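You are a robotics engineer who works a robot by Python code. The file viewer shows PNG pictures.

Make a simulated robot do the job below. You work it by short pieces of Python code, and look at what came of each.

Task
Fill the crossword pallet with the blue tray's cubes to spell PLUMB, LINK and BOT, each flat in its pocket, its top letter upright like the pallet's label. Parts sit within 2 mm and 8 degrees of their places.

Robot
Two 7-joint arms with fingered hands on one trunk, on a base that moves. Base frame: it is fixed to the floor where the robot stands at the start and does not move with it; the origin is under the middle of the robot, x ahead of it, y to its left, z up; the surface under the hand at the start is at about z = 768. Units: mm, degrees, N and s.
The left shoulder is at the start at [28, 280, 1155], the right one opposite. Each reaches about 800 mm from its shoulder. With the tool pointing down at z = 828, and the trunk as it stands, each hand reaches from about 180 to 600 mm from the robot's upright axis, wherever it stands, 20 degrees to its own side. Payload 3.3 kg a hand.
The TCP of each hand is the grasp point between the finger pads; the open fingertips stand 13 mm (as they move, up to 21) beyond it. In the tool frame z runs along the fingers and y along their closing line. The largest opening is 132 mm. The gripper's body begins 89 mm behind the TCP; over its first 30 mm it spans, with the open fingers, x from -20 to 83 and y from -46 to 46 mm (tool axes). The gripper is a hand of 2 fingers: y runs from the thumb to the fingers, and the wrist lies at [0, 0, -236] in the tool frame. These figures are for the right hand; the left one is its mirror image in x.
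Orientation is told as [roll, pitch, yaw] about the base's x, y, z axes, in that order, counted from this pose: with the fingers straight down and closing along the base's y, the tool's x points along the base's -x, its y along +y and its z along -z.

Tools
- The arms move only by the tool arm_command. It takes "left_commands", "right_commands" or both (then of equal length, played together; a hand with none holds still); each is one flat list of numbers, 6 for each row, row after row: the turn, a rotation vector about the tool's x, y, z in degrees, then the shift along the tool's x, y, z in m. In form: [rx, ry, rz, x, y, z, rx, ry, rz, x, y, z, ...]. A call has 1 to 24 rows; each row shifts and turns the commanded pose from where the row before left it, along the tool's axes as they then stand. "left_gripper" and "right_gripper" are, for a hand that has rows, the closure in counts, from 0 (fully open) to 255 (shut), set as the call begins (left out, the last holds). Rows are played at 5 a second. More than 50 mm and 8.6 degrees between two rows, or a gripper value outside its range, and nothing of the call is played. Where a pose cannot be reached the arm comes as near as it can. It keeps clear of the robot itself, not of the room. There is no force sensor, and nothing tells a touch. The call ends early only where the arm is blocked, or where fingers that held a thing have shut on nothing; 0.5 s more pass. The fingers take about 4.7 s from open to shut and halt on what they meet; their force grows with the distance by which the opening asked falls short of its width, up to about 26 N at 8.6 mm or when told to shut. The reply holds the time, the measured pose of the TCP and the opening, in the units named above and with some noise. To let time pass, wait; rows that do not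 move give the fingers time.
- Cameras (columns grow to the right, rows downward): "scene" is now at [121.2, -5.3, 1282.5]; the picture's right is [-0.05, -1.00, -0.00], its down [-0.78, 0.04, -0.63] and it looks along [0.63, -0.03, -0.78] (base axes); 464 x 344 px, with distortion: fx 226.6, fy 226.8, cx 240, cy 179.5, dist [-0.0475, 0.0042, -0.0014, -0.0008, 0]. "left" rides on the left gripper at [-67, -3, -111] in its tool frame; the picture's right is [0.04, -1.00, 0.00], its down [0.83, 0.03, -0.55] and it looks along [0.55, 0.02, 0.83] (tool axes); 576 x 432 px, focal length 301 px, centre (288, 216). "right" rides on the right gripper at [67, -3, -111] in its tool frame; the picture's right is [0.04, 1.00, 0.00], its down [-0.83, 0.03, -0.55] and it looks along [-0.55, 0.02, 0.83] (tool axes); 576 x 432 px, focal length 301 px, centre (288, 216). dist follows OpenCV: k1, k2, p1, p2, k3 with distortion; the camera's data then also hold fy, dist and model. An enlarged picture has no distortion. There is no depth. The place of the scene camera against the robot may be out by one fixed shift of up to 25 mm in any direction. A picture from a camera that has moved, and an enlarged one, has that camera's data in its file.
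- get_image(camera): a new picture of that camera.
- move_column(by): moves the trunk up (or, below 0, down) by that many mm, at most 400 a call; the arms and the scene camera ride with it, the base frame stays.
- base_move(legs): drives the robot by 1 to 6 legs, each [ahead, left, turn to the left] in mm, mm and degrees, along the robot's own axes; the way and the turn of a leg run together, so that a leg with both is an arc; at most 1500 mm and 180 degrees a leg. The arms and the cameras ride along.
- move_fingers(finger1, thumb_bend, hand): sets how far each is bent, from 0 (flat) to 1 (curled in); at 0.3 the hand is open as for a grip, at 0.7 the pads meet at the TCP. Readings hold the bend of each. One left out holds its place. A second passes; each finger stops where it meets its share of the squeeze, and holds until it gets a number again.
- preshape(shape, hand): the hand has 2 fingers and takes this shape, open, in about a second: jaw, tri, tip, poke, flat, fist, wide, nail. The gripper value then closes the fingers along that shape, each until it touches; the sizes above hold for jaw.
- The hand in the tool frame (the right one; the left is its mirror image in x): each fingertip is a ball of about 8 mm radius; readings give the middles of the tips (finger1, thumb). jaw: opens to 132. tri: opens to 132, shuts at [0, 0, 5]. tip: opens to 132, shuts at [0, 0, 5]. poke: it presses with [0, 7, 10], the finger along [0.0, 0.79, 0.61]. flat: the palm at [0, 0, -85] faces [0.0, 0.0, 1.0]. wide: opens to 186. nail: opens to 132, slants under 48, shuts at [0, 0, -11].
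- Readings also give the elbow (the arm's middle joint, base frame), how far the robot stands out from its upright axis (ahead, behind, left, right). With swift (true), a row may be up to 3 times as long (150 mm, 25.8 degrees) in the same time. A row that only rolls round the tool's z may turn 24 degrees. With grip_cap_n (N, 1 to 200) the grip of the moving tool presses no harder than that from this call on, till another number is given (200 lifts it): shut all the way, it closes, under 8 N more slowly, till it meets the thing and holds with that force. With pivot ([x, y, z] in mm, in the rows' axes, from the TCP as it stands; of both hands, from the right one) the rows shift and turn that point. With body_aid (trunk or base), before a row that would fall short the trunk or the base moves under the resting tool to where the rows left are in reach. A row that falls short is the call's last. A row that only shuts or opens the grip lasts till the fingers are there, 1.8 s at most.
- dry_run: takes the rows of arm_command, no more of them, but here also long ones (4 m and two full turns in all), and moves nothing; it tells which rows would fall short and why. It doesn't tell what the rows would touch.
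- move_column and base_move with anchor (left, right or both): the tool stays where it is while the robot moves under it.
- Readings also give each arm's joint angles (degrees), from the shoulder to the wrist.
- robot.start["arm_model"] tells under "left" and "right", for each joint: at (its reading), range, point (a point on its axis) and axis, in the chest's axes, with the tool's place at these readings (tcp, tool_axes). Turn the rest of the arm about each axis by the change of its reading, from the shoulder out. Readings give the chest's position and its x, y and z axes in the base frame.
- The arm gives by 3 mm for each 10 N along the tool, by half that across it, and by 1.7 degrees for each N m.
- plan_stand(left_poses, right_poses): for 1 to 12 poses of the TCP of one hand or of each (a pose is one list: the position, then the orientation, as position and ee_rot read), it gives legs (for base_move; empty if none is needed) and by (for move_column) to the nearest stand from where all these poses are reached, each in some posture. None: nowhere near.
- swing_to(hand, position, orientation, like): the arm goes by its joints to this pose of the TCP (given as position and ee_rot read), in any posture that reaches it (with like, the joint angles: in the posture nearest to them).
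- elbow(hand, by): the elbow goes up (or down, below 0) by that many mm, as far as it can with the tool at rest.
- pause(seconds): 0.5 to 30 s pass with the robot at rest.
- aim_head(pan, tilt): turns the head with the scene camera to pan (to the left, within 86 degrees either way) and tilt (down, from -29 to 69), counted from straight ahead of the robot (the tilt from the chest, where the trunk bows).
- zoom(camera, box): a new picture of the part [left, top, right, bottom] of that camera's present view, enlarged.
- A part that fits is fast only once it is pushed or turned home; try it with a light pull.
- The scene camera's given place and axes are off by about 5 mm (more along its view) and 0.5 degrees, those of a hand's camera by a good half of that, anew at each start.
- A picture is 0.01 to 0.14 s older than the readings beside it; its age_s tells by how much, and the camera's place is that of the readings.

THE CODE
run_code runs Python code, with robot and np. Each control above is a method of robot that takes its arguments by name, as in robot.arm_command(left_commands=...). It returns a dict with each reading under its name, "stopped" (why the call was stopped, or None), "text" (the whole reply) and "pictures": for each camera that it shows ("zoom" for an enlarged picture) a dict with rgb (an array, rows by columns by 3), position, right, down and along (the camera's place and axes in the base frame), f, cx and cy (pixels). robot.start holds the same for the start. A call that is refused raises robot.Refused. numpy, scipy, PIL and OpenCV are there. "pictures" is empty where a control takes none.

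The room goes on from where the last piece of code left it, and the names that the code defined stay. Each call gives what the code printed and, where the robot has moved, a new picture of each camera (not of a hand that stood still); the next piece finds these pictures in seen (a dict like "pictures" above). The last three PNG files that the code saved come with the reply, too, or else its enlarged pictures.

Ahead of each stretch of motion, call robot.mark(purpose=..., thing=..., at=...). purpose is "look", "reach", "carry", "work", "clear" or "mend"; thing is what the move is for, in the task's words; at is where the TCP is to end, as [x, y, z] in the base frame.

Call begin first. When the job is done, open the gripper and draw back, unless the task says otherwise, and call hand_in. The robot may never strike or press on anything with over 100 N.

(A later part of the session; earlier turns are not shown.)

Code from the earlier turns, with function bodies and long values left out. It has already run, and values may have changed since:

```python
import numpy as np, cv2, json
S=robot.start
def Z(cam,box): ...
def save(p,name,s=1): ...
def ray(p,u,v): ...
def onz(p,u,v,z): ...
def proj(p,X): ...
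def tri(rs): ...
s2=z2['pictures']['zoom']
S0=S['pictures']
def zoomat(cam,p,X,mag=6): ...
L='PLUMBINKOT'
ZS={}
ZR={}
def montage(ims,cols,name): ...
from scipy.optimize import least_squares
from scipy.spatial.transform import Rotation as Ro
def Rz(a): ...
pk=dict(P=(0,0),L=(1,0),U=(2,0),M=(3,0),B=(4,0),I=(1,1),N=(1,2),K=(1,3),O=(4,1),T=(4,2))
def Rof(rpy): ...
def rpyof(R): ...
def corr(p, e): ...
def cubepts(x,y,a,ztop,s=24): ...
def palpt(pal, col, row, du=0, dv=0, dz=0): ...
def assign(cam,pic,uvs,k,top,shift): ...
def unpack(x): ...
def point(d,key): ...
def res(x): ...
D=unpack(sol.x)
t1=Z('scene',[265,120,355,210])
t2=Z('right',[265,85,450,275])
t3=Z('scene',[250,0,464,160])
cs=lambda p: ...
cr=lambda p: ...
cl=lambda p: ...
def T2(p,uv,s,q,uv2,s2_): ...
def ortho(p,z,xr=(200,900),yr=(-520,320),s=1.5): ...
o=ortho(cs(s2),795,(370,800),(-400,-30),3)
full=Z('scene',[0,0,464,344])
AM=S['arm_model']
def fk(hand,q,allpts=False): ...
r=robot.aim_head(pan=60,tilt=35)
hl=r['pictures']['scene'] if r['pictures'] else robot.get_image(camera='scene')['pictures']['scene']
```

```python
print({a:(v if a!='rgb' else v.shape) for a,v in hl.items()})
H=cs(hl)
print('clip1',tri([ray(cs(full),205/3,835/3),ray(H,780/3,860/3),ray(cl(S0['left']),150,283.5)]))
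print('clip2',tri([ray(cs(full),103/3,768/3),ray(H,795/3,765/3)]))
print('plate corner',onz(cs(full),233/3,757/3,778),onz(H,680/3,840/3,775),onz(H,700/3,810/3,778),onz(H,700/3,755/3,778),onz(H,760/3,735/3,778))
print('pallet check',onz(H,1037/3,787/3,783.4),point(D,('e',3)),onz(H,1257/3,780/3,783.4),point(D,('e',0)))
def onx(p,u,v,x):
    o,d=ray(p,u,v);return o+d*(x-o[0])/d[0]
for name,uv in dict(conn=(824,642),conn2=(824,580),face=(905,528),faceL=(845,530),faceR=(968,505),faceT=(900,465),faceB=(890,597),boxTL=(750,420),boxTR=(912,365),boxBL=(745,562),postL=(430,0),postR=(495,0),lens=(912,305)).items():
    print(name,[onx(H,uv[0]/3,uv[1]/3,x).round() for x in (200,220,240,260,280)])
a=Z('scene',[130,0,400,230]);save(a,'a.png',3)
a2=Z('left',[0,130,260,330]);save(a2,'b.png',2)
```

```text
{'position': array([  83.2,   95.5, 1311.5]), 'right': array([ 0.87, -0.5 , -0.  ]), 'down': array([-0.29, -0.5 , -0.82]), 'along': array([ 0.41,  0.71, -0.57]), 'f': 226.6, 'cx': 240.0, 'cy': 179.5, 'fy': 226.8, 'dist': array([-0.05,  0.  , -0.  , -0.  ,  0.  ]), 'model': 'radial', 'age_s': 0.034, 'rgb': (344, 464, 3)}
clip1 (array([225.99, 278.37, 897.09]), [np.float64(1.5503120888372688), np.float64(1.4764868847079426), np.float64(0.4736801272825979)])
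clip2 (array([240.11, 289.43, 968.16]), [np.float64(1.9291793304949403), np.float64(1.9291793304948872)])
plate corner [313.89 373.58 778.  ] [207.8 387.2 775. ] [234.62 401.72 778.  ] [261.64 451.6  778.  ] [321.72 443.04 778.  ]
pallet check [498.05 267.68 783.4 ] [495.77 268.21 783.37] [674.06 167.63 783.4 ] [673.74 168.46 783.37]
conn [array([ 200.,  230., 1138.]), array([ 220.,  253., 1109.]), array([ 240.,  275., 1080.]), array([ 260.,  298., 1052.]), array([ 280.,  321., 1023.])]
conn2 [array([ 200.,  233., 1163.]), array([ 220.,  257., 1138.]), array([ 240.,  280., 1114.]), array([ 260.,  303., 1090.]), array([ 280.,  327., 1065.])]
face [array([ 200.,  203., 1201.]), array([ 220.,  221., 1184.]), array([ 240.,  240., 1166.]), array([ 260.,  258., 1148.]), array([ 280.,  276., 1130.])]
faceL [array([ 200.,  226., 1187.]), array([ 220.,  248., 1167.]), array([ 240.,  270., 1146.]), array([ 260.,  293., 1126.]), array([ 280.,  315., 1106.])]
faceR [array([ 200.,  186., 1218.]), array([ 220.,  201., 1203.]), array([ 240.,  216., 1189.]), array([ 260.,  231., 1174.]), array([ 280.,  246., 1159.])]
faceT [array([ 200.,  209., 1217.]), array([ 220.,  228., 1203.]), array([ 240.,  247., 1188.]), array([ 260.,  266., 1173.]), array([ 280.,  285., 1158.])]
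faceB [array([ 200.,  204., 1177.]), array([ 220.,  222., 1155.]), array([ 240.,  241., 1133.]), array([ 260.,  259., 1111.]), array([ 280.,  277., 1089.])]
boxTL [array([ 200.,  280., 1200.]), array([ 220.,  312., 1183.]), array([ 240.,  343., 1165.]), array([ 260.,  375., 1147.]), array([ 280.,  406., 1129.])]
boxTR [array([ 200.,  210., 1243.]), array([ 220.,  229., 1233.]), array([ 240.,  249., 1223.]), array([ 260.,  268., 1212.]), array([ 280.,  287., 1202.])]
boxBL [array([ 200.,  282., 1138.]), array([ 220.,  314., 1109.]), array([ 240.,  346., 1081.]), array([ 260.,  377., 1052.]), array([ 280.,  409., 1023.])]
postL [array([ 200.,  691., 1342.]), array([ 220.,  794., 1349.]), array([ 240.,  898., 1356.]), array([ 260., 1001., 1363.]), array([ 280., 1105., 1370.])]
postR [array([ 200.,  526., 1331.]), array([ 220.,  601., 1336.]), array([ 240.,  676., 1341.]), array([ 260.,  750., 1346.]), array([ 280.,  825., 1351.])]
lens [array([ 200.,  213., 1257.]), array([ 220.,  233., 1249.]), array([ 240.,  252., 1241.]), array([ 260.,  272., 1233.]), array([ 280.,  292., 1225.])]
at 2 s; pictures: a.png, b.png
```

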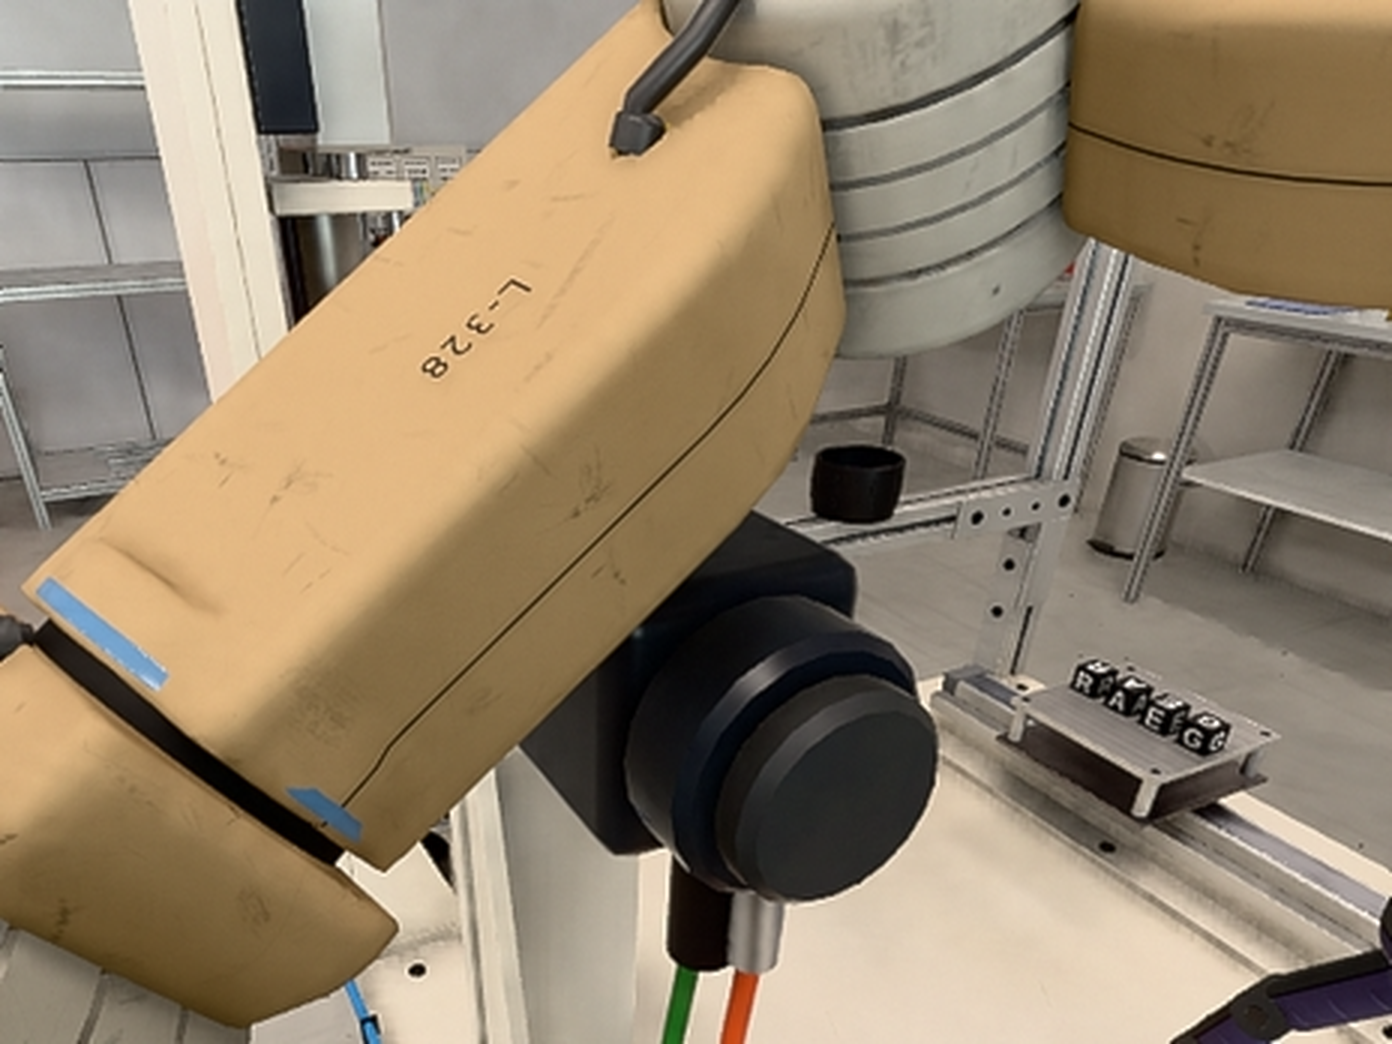

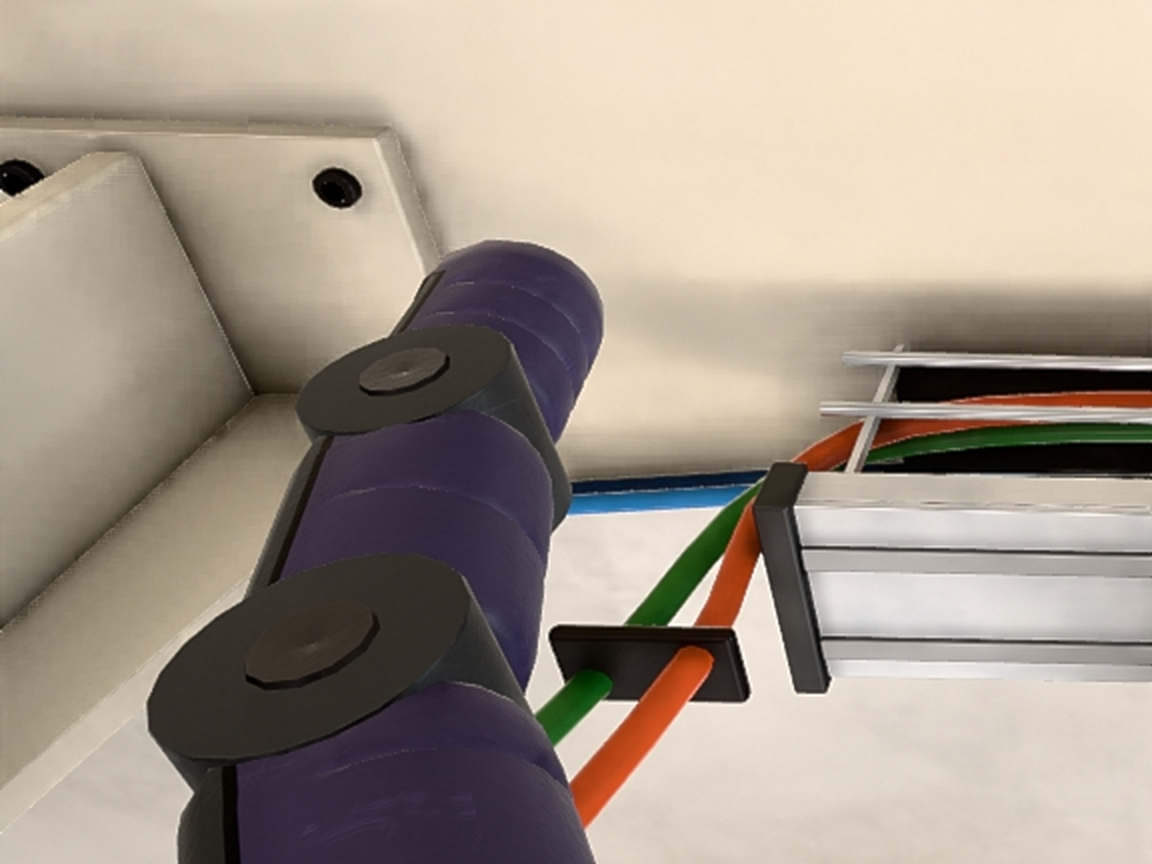

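```python
def face(p,x,y,a,z,half=15,s=8):
    t=np.arange(half,-half,-1/s);U,V=np.meshgrid(t,t,indexing='ij')
    X=np.stack([U.ravel(),V.ravel(),0*U.ravel()],1)@Rz(a).T+[x,y,z]
    uv=proj(p,X).astype(np.float32)
    return cv2.remap(p['rgb'],uv[:,0].reshape(U.shape),uv[:,1].reshape(U.shape),cv2.INTER_CUBIC)
zt={k:792.3+(4 if k in 'PL' else 0) for k in L}
montage([face(cr(ZR[k]),*D['cub'][k],zt[k]) for k in L]+[face(cs(ZS[k]),*D['cub'][k],zt[k]) for k in L],5,'a.png')
Rc0=np.array(S['chest axes']).T; pc0=np.array(S['chest position'])-[2,-.8,0]
def chest(x,y,h,dz=0): return Rz(h)@pc0+[x,y,dz],Rz(h)@Rc0
lo=np.array(AM['right']['range'])[:,0];hi=np.array(AM['right']['range'])[:,1]
def swivel(hand,P,Rc):
    s,e,w=Rc@P[1],Rc@P[3],Rc@P[4];n=(w-s)/np.linalg.norm(w-s)
    up=np.array([0,0,1.])-n[2]*n;up/=np.linalg.norm(up);out=np.cross(n,up)*(1 if hand=='right' else -1)
    return np.degrees(np.arctan2((e-s)@up,(e-s)@out))
def ik(hand,X,R,ch,q0,sw=None,wq=0.002):
    pc,Rc=ch;Xc=Rc.T@(np.array(X)-pc);Rt=Rc.T@R
    def f(q):
        x,r,P,A=fk(hand,q,True)
        e=np.r_[x-Xc,4*Ro.from_matrix(r@Rt.T).as_rotvec(degrees=True),wq*(q-q0)]
        if sw is not None: e=np.r_[e,.03*(swivel(hand,P,Rc)-sw)]
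        return e
    s=least_squares(f,np.clip(q0,lo+.01,hi-.01),bounds=(lo,hi),max_nfev=60)
    return s.x,np.linalg.norm(s.fun[:6])
qr=np.array(AM['right']['at'])
print(swivel('right',fk('right',qr,True)[2],Rc0),swivel('left',fk('left',AM['left']['at'],True)[2],Rc0))
plan=dict(L=(66.7,-29.3),P=(3.4,60.7),U=(64.6,240.7),M=(-13.5,-29.3),B=(135,150.7),I=(82.2,150.7),N=(78.9,150.7),K=(18.4,150.7),O=(67.2,150.7),T=(5.9,150.7))
import time
np.set_printoptions(precision=0,suppress=True,linewidth=200)
for st in [(0,40,50,0),(0,20,60,0)]:
    ch=chest(*st);print(st)
    for k in L:
        out=[]
        for X,yaw in ((np.r_[D['cub'][k][:2],797],plan[k][0]),(np.r_[palpt(D['pal'],*pk[k])[:2],803],plan[k][1])):
            q,e=ik('right',X,Rof([0,0,60]),ch,qr,30)
            q[6]-=yaw-60
            P=fk('right',q,True)[2]
            out.append(f"{q} e{e:.1f} sw{swivel('right',P,ch[1]):.0f} el{ch[0]+ch[1]@P[3]}")
        print(k,*out)
```

```text
30.23674193116224 25.534586302649195
(0, 40, 50, 0)
P [ 44. 100. -66.  91. -65.   7.  41.] e0.0 sw25 el[ 450. -312. 1182.] [  95.   27. -122.   42.  -70.   24.    7.] e0.0 sw30 el[ 491.   17. 1153.]
L [ 48.  94. -63.  97. -73.   1. -13.] e0.0 sw15 el[ 463. -298. 1163.] [ 102.   40. -126.   69.  -64.   18.  110.] e0.0 sw30 el[ 514.  -44. 1180.]
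U [ 107.   69. -135.   60.  -65.   20.  -22.] e0.0 sw30 el[ 514. -194. 1168.] [ 108.   48. -131.   85.  -62.   13. -154.] e0.0 sw30 el[ 520.  -88. 1193.]
M [  87.   72. -121.   24.  -72.   31.   21.] e0.0 sw35 el[ 510. -207. 1131.] [ 113.   55. -136.   98.  -60.    8.  119.] e0.0 sw30 el[ 521. -128. 1202.]
B [-17. 118. -32. 144. -34. -19. -45.] e0.5 sw57 el[ 475. -238. 1265.] [ 120.   61. -143.  108.  -59.    4.  -59.] e0.0 sw30 el[ 516. -166. 1208.]
I [ 52.  94. -67. 120. -74.  -6.  -6.] e0.0 sw14 el[ 463. -298. 1161.] [ 104.   38. -127.   77.  -63.   15.  -60.] e0.0 sw30 el[ 511.  -35. 1187.]
N [ 68. 116. -97.  93. -61.   9. -51.] e0.0 sw30 el[ 380. -368. 1194.] [ 104.   34. -126.   84.  -62.   13.  -51.] e0.0 sw30 el[ 505.  -20. 1193.]
K [ 130.   84. -147.  136.  -74.  -11.   79.] e0.0 sw16 el[ 485. -266. 1163.] [ 105.   30. -125.   88.  -61.   12.  -43.] e0.0 sw30 el[ 496.    1. 1196.]
O [  76.  142. -108.  124.  -59.   -4.  -39.] e0.0 sw30 el[ 251. -406. 1208.] [ 118.   58. -141.  115.  -59.    1.  -49.] e0.0 sw30 el[ 518. -145. 1211.]
T [ 69. 121. -99. 140. -61. -14.  59.] e0.0 sw29 el[ 358. -378. 1202.] [ 116.   52. -137.  121.  -59.   -2.  -38.] e0.0 sw30 el[ 519. -117. 1213.]
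(0, 20, 60, 0)
P [ 65. 114. -93.  98. -60.   7.  42.] e0.0 sw29 el[ 454. -307. 1197.] [ 102.   46. -127.   65.  -65.   19.   20.] e0.0 sw30 el[ 534.   -6. 1177.]
L [ 56. 110. -84. 106. -60.   4.  -9.] e0.0 sw29 el[ 473. -287. 1201.] [ 110.   55. -134.   83.  -62.   13.  117.] e0.0 sw30 el[ 543.  -51. 1192.]
U [ 133.   89. -147.   67.  -75.    7.  -26.] e0.0 sw15 el[ 523. -215. 1150.] [ 118.   62. -141.   96.  -60.    9. -149.] e0.0 sw30 el[ 545.  -91. 1201.]
M [ 67.  95. -94.  45. -70.  22.  27.] e0.0 sw29 el[ 510. -241. 1152.] [ 125.   69. -147.  107.  -62.    4.  122.] e0.0 sw27 el[ 543. -133. 1200.]
B [-22. 126. -58. 144.  -3. -19. -56.] e13.0 sw87 el[ 510. -155. 1288.] [ 131.   80. -147.  115.  -70.   -2.  -59.] e0.0 sw18 el[ 535. -181. 1177.]
I [ 52. 110. -80. 127. -60.  -6.  -5.] e0.0 sw29 el[ 476. -282. 1205.] [ 110.   52. -133.   90.  -61.   11.  -54.] e0.0 sw30 el[ 540.  -37. 1197.]
N [  76.  131. -106.   95.  -60.    9.  -54.] e0.0 sw30 el[ 380. -358. 1196.] [ 110.   48. -132.   95.  -60.    9.  -45.] e0.0 sw30 el[ 534.  -17. 1201.]
K [ 48. 102. -72. 142. -67. -15.  80.] e0.0 sw24 el[ 499. -256. 1184.] [ 109.   43. -130.   99.  -60.    8.  -37.] e0.0 sw30 el[ 526.    7. 1203.]
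O [  56.  147. -126.  124.  -28.    0.  -41.] e0.0 sw61 el[ 312. -355. 1279.] [ 128.   73. -147.  123.  -66.   -4.  -47.] e0.0 sw23 el[ 541. -152. 1193.]
T [  76.  139. -110.  142.  -61.  -15.   52.] e0.0 sw30 el[ 342. -372. 1201.] [ 124.   64. -147.  129.  -60.   -6.  -34.] e0.0 sw29 el[ 543. -110. 1210.]
at 2 s; pictures: a.png
```

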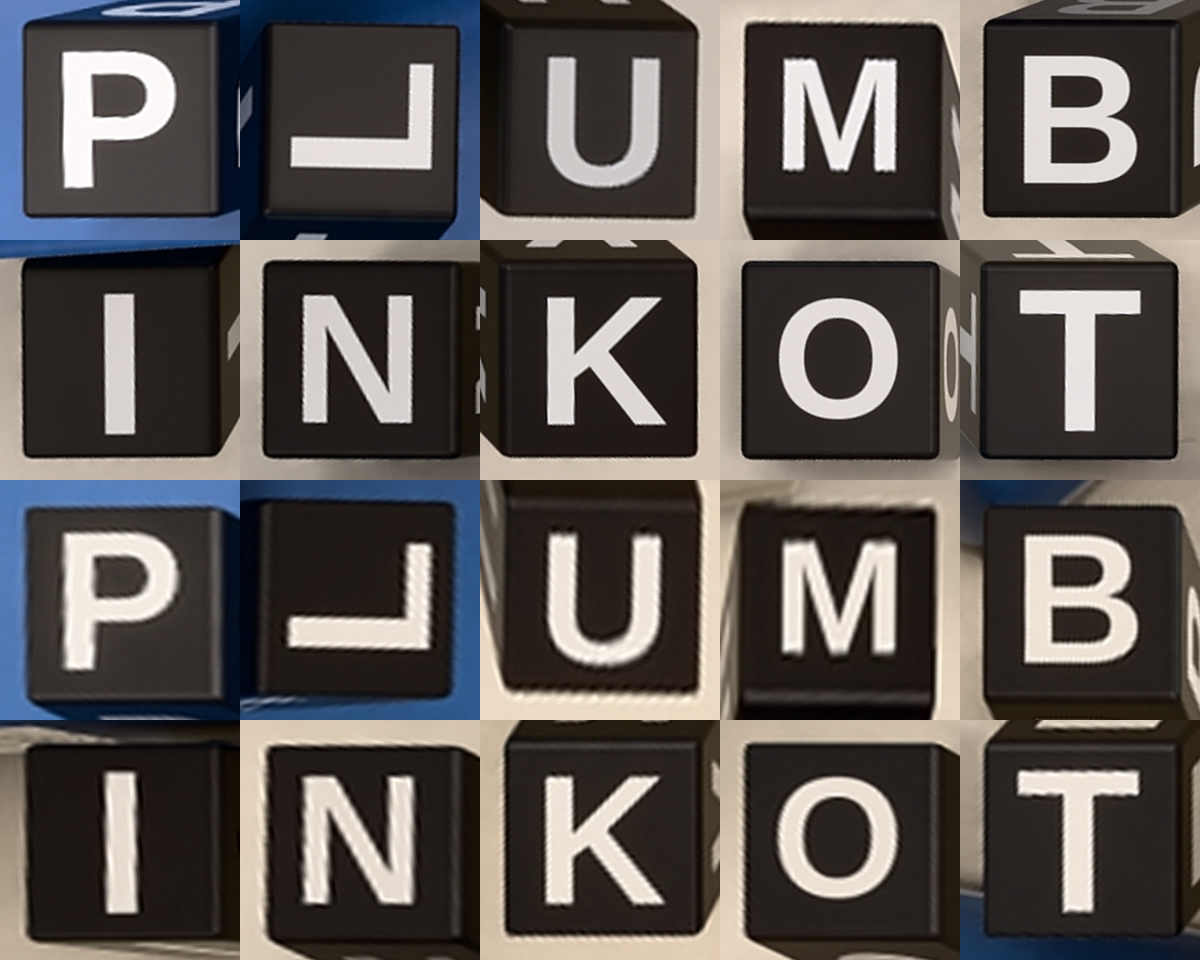

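```python
np.set_printoptions(precision=1,suppress=True,linewidth=200)
CUB={k:np.array(D['cub'][k]).copy() for k in L}; CUB['L'][2]+=90
from scipy.interpolate import BSpline
cmd={'right':[np.array([427.85,-300.1,1037.4]),Rof([0,0,0])],'left':[np.array([389.45,126.65,1015.35]),Rof([0,0,0])]}
yawc={'right':0.,'left':0.}
def ease(n,a=.3):
    t=(np.arange(n)+.5)/n;v=np.minimum(1,np.minimum(t,1-t)/a);v=np.sin(v*np.pi/2)
    return np.cumsum(v)/v.sum()
def curve(pts,s):
    pts=np.array(pts,float);k=min(2,len(pts)-1);m=len(pts)
    kn=np.r_[[0]*k,np.linspace(0,1,m-k+1),[1]*k]
    P=BSpline(kn,pts,k)(np.linspace(0,1,600));d=np.r_[0,np.cumsum(np.linalg.norm(np.diff(P,axis=0),axis=1))]
    if d[-1]<1e-9: return np.repeat(pts[:1],len(s),0)
    return np.stack([np.interp(s*d[-1],d,P[:,i]) for i in range(3)],1)
def path(hand,pts,yaw,n,yr=(0,1)):
    s=ease(n);P=curve([cmd[hand][0]]+list(pts),s)
    w=np.clip((s-yr[0])/(yr[1]-yr[0]),0,1)
    return [(P[i],yawc[hand]+w[i]*(yaw-yawc[hand])) for i in range(n)]
def rows(hand,poses):
    X,R=cmd[hand];out=[]
    for po in poses:
        P,y=po[:2];R2=Rof([0,0,y])
        if len(po)>2: R2=R2@Ro.from_rotvec(po[2],degrees=True).as_matrix()
        out+=list(Ro.from_matrix(R.T@R2).as_rotvec(degrees=True))+list(R.T@(P-X)/1000);X,R=np.array(P,float),R2
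    return [float(v) for v in out],[X,R]
def sim(hand,poses,ch,q):
    for i,po in enumerate(poses):
        q,e=ik(hand,po[0],Rof([0,0,po[1]]),ch,np.array(q,float));P=fk(hand,q,True)[2]
        if i%3==2 or i==len(poses)-1: print(po[0],round(po[1]),q,round(e,1),ch[0]+ch[1]@P[3])
    return q
pl=path('left',[(330,40,1015),(240,20,1015)],90,18)
sim('left',pl,chest(0,0,0),AM['left']['at'])
pr=path('right',[(407.8,-339.4,930),(407.8,-339.4,848)],-22.8,18)
sim('right',pr,chest(0,0,0),qr)
print(robot.dry_run(left_commands=rows('left',pl)[0],right_commands=rows('right',pr)[0]))
```

```text
[ 379.8  113.3 1015.3] 8 [ 125.8    8.2 -101.3   90.2  -84.    33.2  -91.8] 0.0 [ 274.1  295.  1312.6]
[ 355.3   84.9 1015.2] 26 [125.5   5.1 -97.2  93.3 -84.   32.9 -66.4] 0.0 [ 274.2  278.7 1312.9]
[ 325.1   58.6 1015.1] 45 [125.2   1.9 -92.7  97.  -84.   32.5 -38.9] 0.0 [ 273.3  262.2 1313.3]
[ 290.9   37.8 1015. ] 64 [125.   -1.1 -87.9 101.5 -84.   32.3 -10.9] 0.0 [ 271.5  246.9 1313.5]
[ 255.9   24.1 1015. ] 82 [124.7  -3.8 -83.1 106.4 -84.   32.3  16.1] 0.0 [ 269.3  233.6 1313.5]
[ 240.   20. 1015.] 90 [124.6  -4.9 -80.9 108.7 -84.   32.3  28. ] 0.0 [ 268.2  228.1 1313.5]
[ 425.  -305.7 1021.5] -2 [ 134.    29.3 -123.8   87.   -82.1   36.    51.3] 0.0 [ 236.  -401.8 1320.5]
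[ 419.  -317.5  984.7] -7 [ 130.3   34.  -123.2   92.6  -79.    30.3   58.9] 0.0 [ 237.5 -422.9 1300.4]
[ 413.7 -327.8  944.7] -11 [ 125.9   37.7 -123.5   96.5  -75.7   24.6   65.5] 0.0 [ 240.1 -439.  1278.1]
[ 409.9 -335.3  903.9] -16 [ 120.8   40.  -124.3   98.4  -72.1   19.2   71.1] 0.0 [ 244.3 -449.  1255.4]
[ 408.  -339.   865.1] -21 [ 115.5   40.9 -125.1   98.4  -68.5   14.5   75.6] 0.0 [ 250.1 -453.  1233.3]
[ 407.8 -339.4  848. ] -23 [ 113.    40.9 -125.4   97.8  -66.8   12.6   77.4] 0.0 [ 253.4 -452.9 1223.4]
{'stopped': None, 'text': 'every row is in reach\nleft fingertips at the last pose, as now bent (base frame): [[165.0, 20.0, 1012.0], [314.0, 20.0, 1012.0]]\nright fingertips at the last pose, as now bent (base frame): [[435.0, -271.0, 845.0], [377.0, -408.0, 845.0]]', 'every row is in reach': '', 'left fingertips at the last pose, as now bent (base frame)': [[165.0, 20.0, 1012.0], [314.0, 20.0, 1012.0]], 'right fingertips at the last pose, as now bent (base frame)': [[435.0, -271.0, 845.0], [377.0, -408.0, 845.0]], 'pictures': {}}
at 2 s; pictures: scene
```

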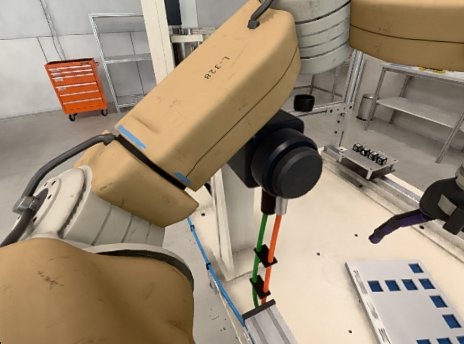

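```python
robot.mark(purpose='look',thing='room on the right for the elbow',at=S['right_position'])
r=robot.aim_head(pan=-50,tilt=50)
hr=r['pictures']['scene'];save(hr,'a.png',2)
```

```text
Traceback (most recent call last):
  File "code13", line 3, in <module>
    hr=r['pictures']['scene'];save(hr,'a.png',2)
       ~~~~~~~~~~~~~^^^^^^^^^
KeyError: 'scene'
at 4 s; pictures: scene
```

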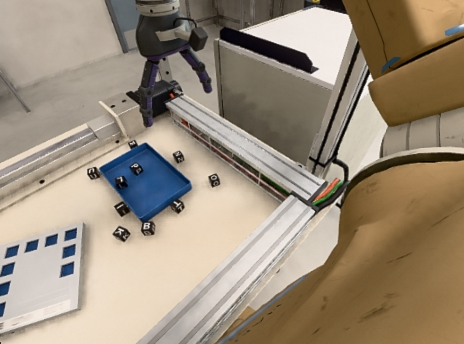

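```python
hr=seen['scene'];a=Z('scene',[230,0,464,230]);save(a,'a.png',3)
H=cs(hr);print(hr['position'])
for uv in [(310,170),(325,178),(313,205),(327,183),(290,196),(168,103),(183,95)]:
    print(uv,onz(H,*uv,768),onz(H,*uv,855))
for y in(-520,-560,-600):
    print(y,proj(H,np.array([[190,y,z] for z in (768,900,1100,1200)])).ravel())
print(proj(H,np.array([[253,-453,1223],[233,-394,1328]])))
```

```text
[  88.5  -74.  1284.2]
(310, 170) [ 223.1 -557.1  768. ] [ 200.3 -474.4  855. ]
(325, 178) [ 173.7 -557.8  768. ] [ 159.4 -475.   855. ]
(313, 205) [ 155.  -451.4  768. ] [ 143.9 -386.9  855. ]
(327, 183) [ 160.6 -544.4  768. ] [ 148.5 -463.9  855. ]
(290, 196) [ 217.9 -436.8  768. ] [ 196.  -374.8  855. ]
(168, 103) [ 841.9 -510.6  768. ] [ 712.6 -435.9  855. ]
(183, 95) [ 841.7 -589.7  768. ] [ 712.5 -501.4  855. ]
-520 [313.8 182.9 327.3 148.9 359.6  65.3 385.3  -3.4]
-560 [320.4 174.8 334.5 140.6 367.5  58.3 393.   -7.5]
-600 [326.5 167.2 341.1 132.9 374.6  52.  399.9 -11.1]
[[ 329.7  -24.7]
 [ 354.  -169.6]]
at 4 s; pictures: a.png
```

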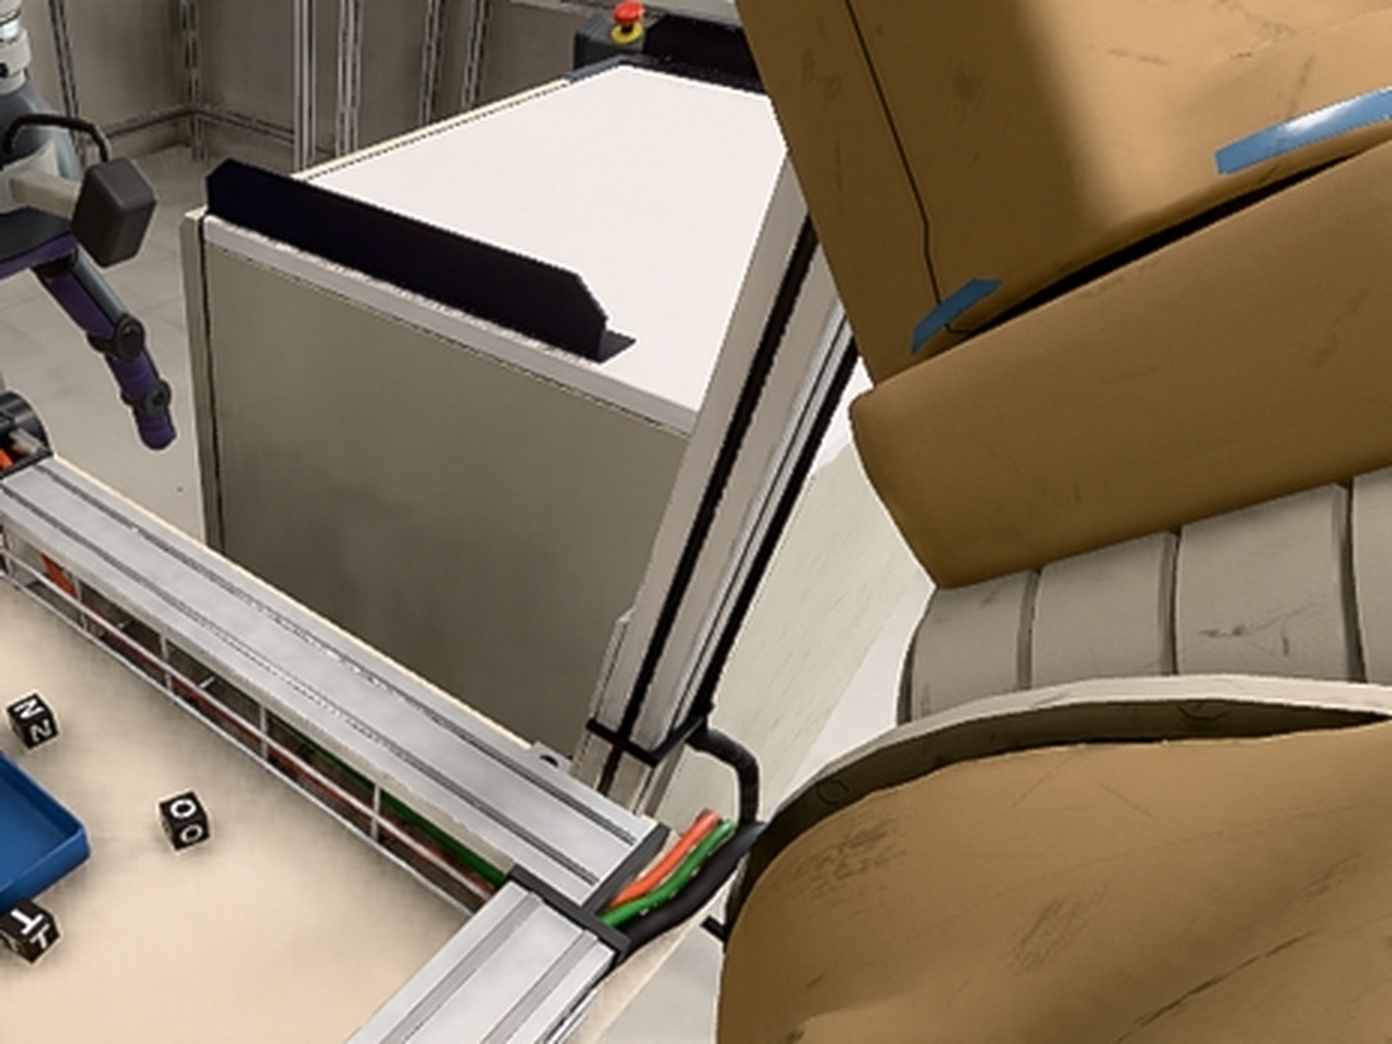

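```python
A_=cs(a)
for uv in[(535,742),(548,762),(570,772),(400,660),(200,535)]: print(uv,onz(A_,uv[0]/3,uv[1]/3,770))
for z in(800,820,840,860,880):
    p=[onz(A_,u/3,v/3,z) for u,v in[(592,724),(652,757),(690,722)]]
    print(z,p,np.linalg.norm(p[0]-p[1]),np.linalg.norm(p[2]-p[1]))
for st in [(0,0,0),(0,0,42),(0,30,38),(0,60,32)]:
    ch=chest(*st)
    for sw in(20,35,50):
        q,e=ik('right',[407.8,-339.4,803],Rof([0,0,-22.8]),ch,qr,sw);P=fk('right',q,True)[2]
        print(st,sw,q,round(e,1),ch[0]+ch[1]@P[3])
```

```text
(535, 742) [ 270.8 -558.6  770. ]
(548, 762) [ 253.4 -547.5  770. ]
(570, 772) [ 236.5 -549.1  770. ]
(400, 660) [ 398.4 -567.4  770. ]
(200, 535) [ 634.7 -587.3  770. ]
800 [array([ 238.9, -570.3,  800. ]), array([ 192.6, -568.5,  800. ]), array([ 187.9, -616. ,  800. ])] 46.356244985749875 47.65118666807688
820 [array([ 232.7, -549.5,  820. ]), array([ 188.3, -547.8,  820. ]), array([ 183.8, -593.2,  820. ])] 44.3995869555561 45.639870240894005
840 [array([ 226.4, -528.6,  840. ]), array([ 184., -527.,  840.]), array([ 179.7, -570.4,  840. ])] 42.4429289253623 43.62855381371091
860 [array([ 220.1, -507.8,  860. ]), array([ 179.7, -506.2,  860. ]), array([ 175.6, -547.6,  860. ])] 40.48627089516854 41.617237386528025
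880 [array([ 213.8, -486.9,  880. ]), array([ 175.3, -485.4,  880. ]), array([ 171.4, -524.9,  880. ])] 38.529612864974766 39.60592095934509
(0, 0, 0) 20 [ 100.6   42.4 -116.    93.6  -69.3    5.    73.5] 0.0 [ 259.2 -457.2 1177. ]
(0, 0, 0) 35 [ 110.3   37.6 -134.2   96.1  -56.    10.9   79. ] 0.0 [ 264.9 -441.2 1212.2]
(0, 0, 0) 50 [ 116.2   32.3 -147.    97.8  -44.6   14.6   83.9] 0.0 [ 269.8 -422.2 1237. ]
(0, 0, 42) 20 [  79.2  124.  -100.   132.1  -69.6   -8.2   70.9] 0.0 [ 277.9 -472.1 1181.8]
(0, 0, 42) 35 [ 59.6 122.7 -93.5 132.5 -55.   -7.3  71.8] 0.0 [ 297.7 -458.6 1225.7]
(0, 0, 42) 50 [ 39.4 122.7 -86.5 132.7 -40.4  -6.5  72.8] 0.0 [ 323.  -435.9 1262.6]
(0, 30, 38) 20 [ 77.6 120.2 -97.7 126.9 -69.3  -6.1  65.9] 0.0 [ 263.6 -456.2 1182.4]
(0, 30, 38) 35 [ 56.2 119.6 -89.3 127.6 -54.9  -4.3  67.5] 0.0 [ 282.7 -443.1 1225.7]
(0, 30, 38) 50 [ 34.8 120.5 -80.9 128.  -40.4  -3.   69.4] 0.0 [ 307.4 -421.  1262.1]
(0, 60, 32) 20 [ 73.  112.2 -92.1 120.5 -69.3  -3.7  62.3] 0.0 [ 252.8 -442.3 1181.8]
(0, 60, 32) 35 [ 46.2 113.2 -77.6 121.5 -55.1  -1.   64.7] 0.0 [ 270.3 -429.3 1223.8]
(0, 60, 32) 50 [ 25.5 116.  -67.8 122.1 -42.7   0.8  67.1] 0.0 [ 289.9 -410.8 1255.1]
at 4 s; pictures: none, as the robot has not moved
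```

```python
for st in [(0,0,58),(0,20,55),(0,25,52)]:
    ch=chest(*st)
    for nm,X,yaw in (('O',[407.8,-339.4,803],67),('Oh',[407.8,-339.4,845],67),('M',[709,-273,803],-13),('Mh',[709,-273,850],-13),('Pp',[637.6,158.7,808],60)):
      for sw in(20,40):
        q,e=ik('right',X,Rof([0,0,yaw]),ch,qr,sw);P=fk('right',q,True)[2]
        print(st,nm,sw,q,round(e,1),ch[0]+ch[1]@P[3])
pr=path('right',[(420.4,-216.5,940),(420.4,-216.5,848)],5.9,18)
sim('right',pr,chest(0,0,0),qr)
```

```text
(0, 0, 58) O 20 [  59.7  147.  -117.7  129.4  -37.8   -3.7  -35.6] 0.0 [ 297.3 -390.9 1268. ]
(0, 0, 58) O 40 [  59.7  147.  -117.7  129.4  -37.8   -3.7  -35.6] 0.0 [ 297.3 -390.8 1268. ]
(0, 0, 58) Oh 20 [  37.3  147.  -115.2  133.1  -19.4    3.4  -32.4] 0.0 [ 329.1 -340.8 1336.8]
(0, 0, 58) Oh 40 [  37.3  147.  -115.2  133.1  -19.4    3.4  -32.4] 0.0 [ 329.1 -340.8 1336.8]
(0, 0, 58) M 20 [  94.6   91.6 -110.7   44.8  -76.8   12.8   25.7] 0.0 [ 509.3 -263.4 1146. ]
(0, 0, 58) M 40 [ 21.4  94.2 -48.6  50.9 -68.8  21.3  33.5] 0.0 [ 508.8 -264.5 1161.6]
(0, 0, 58) Mh 20 [ 25.1  96.9 -41.5  49.3 -80.   16.8  28. ] 0.0 [ 505.8 -268.  1178.7]
(0, 0, 58) Mh 40 [ 11.  102.7 -43.   57.6 -67.1  28.3  38.6] 0.0 [ 503.5 -266.  1203.1]
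(0, 0, 58) Pp 20 [  94.5   38.2 -112.3   48.6  -75.2   15.    10.1] 0.0 [ 517.    -1.1 1154.3]
(0, 0, 58) Pp 40 [ 103.4   36.2 -136.3   58.1  -59.3   27.8   23.8] 0.0 [ 514.7    0.8 1183.1]
(0, 20, 55) O 20 [  66.8  147.  -112.9  126.8  -47.9   -2.9  -37.8] 0.0 [ 270.9 -395.3 1244. ]
(0, 20, 55) O 40 [  66.7  147.  -112.9  126.8  -47.9   -2.9  -37.8] 0.0 [ 270.9 -395.3 1244.1]
(0, 20, 55) Oh 20 [  42.7  147.  -110.   130.7  -28.1    4.8  -33.6] 0.0 [ 303.2 -349.9 1323.5]
(0, 20, 55) Oh 40 [  42.7  147.  -110.   130.7  -28.1    4.8  -33.6] 0.0 [ 303.2 -349.9 1323.6]
(0, 20, 55) M 20 [  90.8   85.4 -110.7   37.5  -76.1   17.3   22.2] 0.0 [ 509.4 -242.3 1144.1]
(0, 20, 55) M 40 [ 120.3   85.3 -147.    42.5  -71.2   22.6   27.8] 0.0 [ 508.  -245.8 1152.9]
(0, 20, 55) Mh 20 [-24.3  97.    4.7  42.5 -79.5  20.3  24.3] 0.0 [ 505.7 -248.8 1176.7]
(0, 20, 55) Mh 40 [-11.9 103.1 -24.4  53.6 -64.6  32.6  37.9] 0.0 [ 501.4 -250.5 1202.2]
(0, 20, 55) Pp 20 [  94.2   35.8 -112.1   47.4  -75.4   15.3    8.2] 0.0 [ 511.5    2.9 1153.4]
(0, 20, 55) Pp 40 [ 102.8   34.1 -135.7   57.1  -59.6   28.1   22.1] 0.0 [ 509.7    4.1 1181.9]
(0, 25, 52) O 20 [  82.6  147.  -105.8  126.3  -68.2   -5.6  -38. ] 0.0 [ 240.3 -416.3 1185.7]
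(0, 25, 52) O 40 [  66.5  142.8 -109.8  127.1  -49.4   -3.3  -35.6] 0.0 [ 270.7 -403.4 1240.2]
(0, 25, 52) Oh 20 [  56.8  147.  -101.3  130.7  -47.7    3.5  -33. ] 0.0 [ 263.7 -387.1 1283.3]
(0, 25, 52) Oh 40 [  56.7  147.  -101.4  130.7  -47.6    3.6  -33. ] 0.0 [ 263.8 -387.  1283.6]
(0, 25, 52) M 20 [  85.    77.6 -104.6   28.3  -78.    18.2   17.8] 0.0 [ 510.9 -227.6 1137. ]
(0, 25, 52) M 40 [ 113.    79.3 -147.    42.6  -66.2   28.8   32.6] 0.0 [ 505.7 -242.  1157.7]
(0, 25, 52) Mh 20 [-53.2 101.4  30.2  39.  -78.4  23.9  24.4] 0.0 [ 505.  -242.  1175.9]
(0, 25, 52) Mh 40 [-33.7 104.9  -3.2  50.2 -65.   34.2  37.5] 0.0 [ 500.1 -246.9 1198.2]
(0, 25, 52) Pp 20 [  92.2   27.9 -111.1   35.7  -77.3   17.     1.6] 0.0 [ 492.5   17.6 1145.2]
(0, 25, 52) Pp 40 [  99.9   28.4 -133.8   49.3  -61.8   30.4   18. ] 0.0 [ 496.1   10.3 1171.7]
[ 426.8 -288.3 1023.2] 1 [ 133.6   27.  -122.8   86.5  -81.6   36.7   51. ] 0.0 [ 240.6 -390.5 1322.6]
[ 424.6 -263.5  989. ] 2 [ 128.9   26.4 -120.1   91.2  -77.5   32.1   57.8] 0.0 [ 253.9 -387.4 1306.4]
[ 422.6 -241.3  949.9] 3 [ 123.6   25.  -118.9   94.1  -73.5   27.1   62.8] 0.0 [ 269.  -380.4 1286.5]
[ 421.2 -225.2  907.9] 4 [ 118.    23.3 -119.2   95.1  -69.6   21.9   65.5] 0.0 [ 283.4 -372.1 1263.5]
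[ 420.5 -217.3  866.5] 5 [ 112.5   21.9 -120.5   94.6  -66.    17.1   65.8] 0.0 [ 294.6 -365.6 1239.1]
[ 420.4 -216.5  848. ] 6 [ 110.2   21.5 -121.3   93.9  -64.5   15.1   65.3] 0.0 [ 298.4 -363.6 1227.8]
at 4 s; pictures: none, as the robot has not moved
```

```python
last={}
def show(r,hands=('right',)):
    last.update({k:v for k,v in r.items() if k not in('pictures','text')})
    print('t',r.get('time_s'),'stopped',r['stopped'],'base',r.get('robot x, y, heading'),'chest',r.get('chest position'))
    for h in hands:
        print(h,r[h+'_position'],r[h+'_ee_rot'],'w',r[h+'_grip_width'],'tips',r[h+'_fingertips'],'\n  q',r[h+'_joint angles'],'el',r[h+'_elbow'],'err',np.array(r[h+'_position'])-cmd[h][0])
    extra=[l for l in r['text'].split('\n') if l.split(':')[0] not in S]
    if extra: print(extra)
def go(right=None,left=None,**kw):
    new={}
    for h,p in(('right',right),('left',left)):
        if p is not None:
            kw[h+'_commands'],e=rows(h,p);new[h]=(e,p[-1][1])
    r=robot.arm_command(**kw)
    for h in new: cmd[h],yawc[h]=new[h]
    show(r,tuple(new));return r
robot.mark(purpose='reach',thing='cube T',at=[420.4,-216.5,803])
r=go(pr,pl,right_gripper=174,left_gripper=200)
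print(r['pictures'].keys(),r['stands out'])
```

```text
t 8.7 stopped None base [2.0, -0.8, 0.1] chest [12.3, -1.8, 1155.9]
right [420.3, -217.1, 849.5] [0.2, 0.1, 5.6] w 42.1 tips [[-0.1, 28.5, 6.0], [0.1, -30.1, 5.0]] 
  q [113.2, 20.8, -125.1, 96.4, -60.9, 16.5, 68.2] el [294.6, -362.1, 1241.7] err [-0.1 -0.6  1.5]
left [238.0, 22.5, 1016.7] [-0.1, -0.1, 89.9] w 28.5 tips [[-0.6, 22.8, 3.9], [0.4, -23.1, 5.0]] 
  q [134.1, -3.2, -89.3, 112.2, -69.7, 37.1, 32.6] el [241.1, 235.1, 1350.9] err [-2.   2.5  1.7]
["left joints allow a turn about the tool's z of: [210.0, -140.0]", "right joints allow a turn about the tool's z of: [110.0, -250.0]"]
dict_keys([]) [463.0, 280.0, 334.0, 434.0]
at 9 s; pictures: scene, right, left
```

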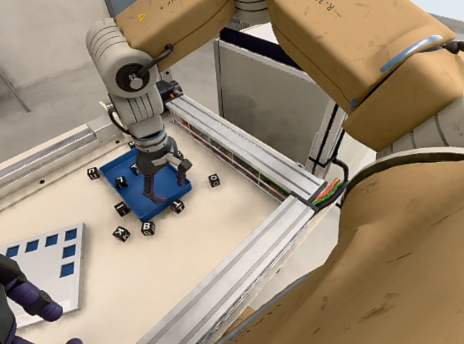

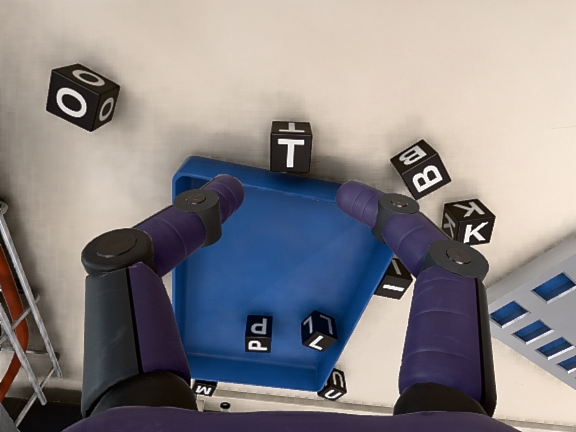

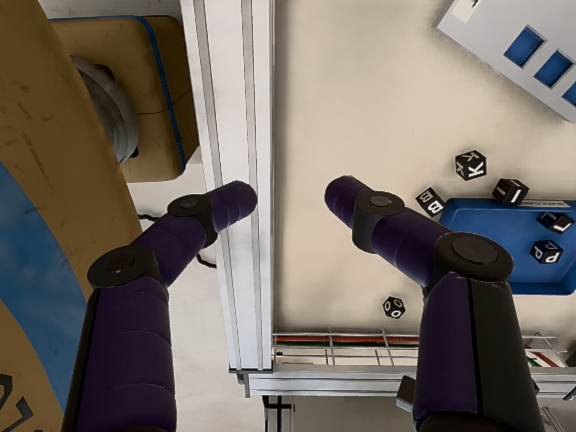

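```python
def pic(cam):
    r=robot.get_image(camera=cam);return r['pictures'][cam]
r=robot.get_image(camera='right');print(r['text'],r.keys())
V1=r['pictures']['right']
print([ (Z('right',[200,100,400,250])['position']) for i in range(4)],V1['position'])
def toolcam(p,pos,rot):
    R=Rof(rot);q=dict(p);q['position']=R.T@(p['position']-pos)
    for k in('right','down','along'):q[k]=R.T@p[k]
    return q
tc=toolcam(V1,np.array(last['right_position']),last['right_ee_rot'])
np.set_printoptions(precision=3);print(tc['position'],tc['right'],tc['down'],tc['along'])
t0=toolcam(S0['right'],np.array(S['right_position']),S['right_ee_rot']);print(t0['position'],t0['right'],t0['down'],t0['along']);np.set_printoptions(precision=1)
f1=Z('right',[160,90,440,300]);save(f1,'a.png',2)
f2=zoomat('scene',seen['scene'],[420,-217,865],4);save(f2,'b.png',3)
f3=Z('left',[0,0,300,260]);save(f3,'c.png',2)
```

```text
taken dict_keys(['stopped', 'text', 'taken', 'pictures'])
[array([ 352.7, -228. ,  960.9]), array([ 352.7, -228. ,  960.9]), array([ 352.7, -228. ,  960.9]), array([ 352.7, -228. ,  960.9])] [ 352.7 -228.   960.9]
[  68.535   -3.863 -111.295] [0.042 0.999 0.003] [-0.833  0.036 -0.552] [-0.551  0.02   0.834]
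[  67.192   -3.4   -109.883] [ 0.042  0.999 -0.001] [-0.832  0.034 -0.553] [-0.553  0.024  0.833]
at 9 s; pictures: a.png, b.png, c.png
```

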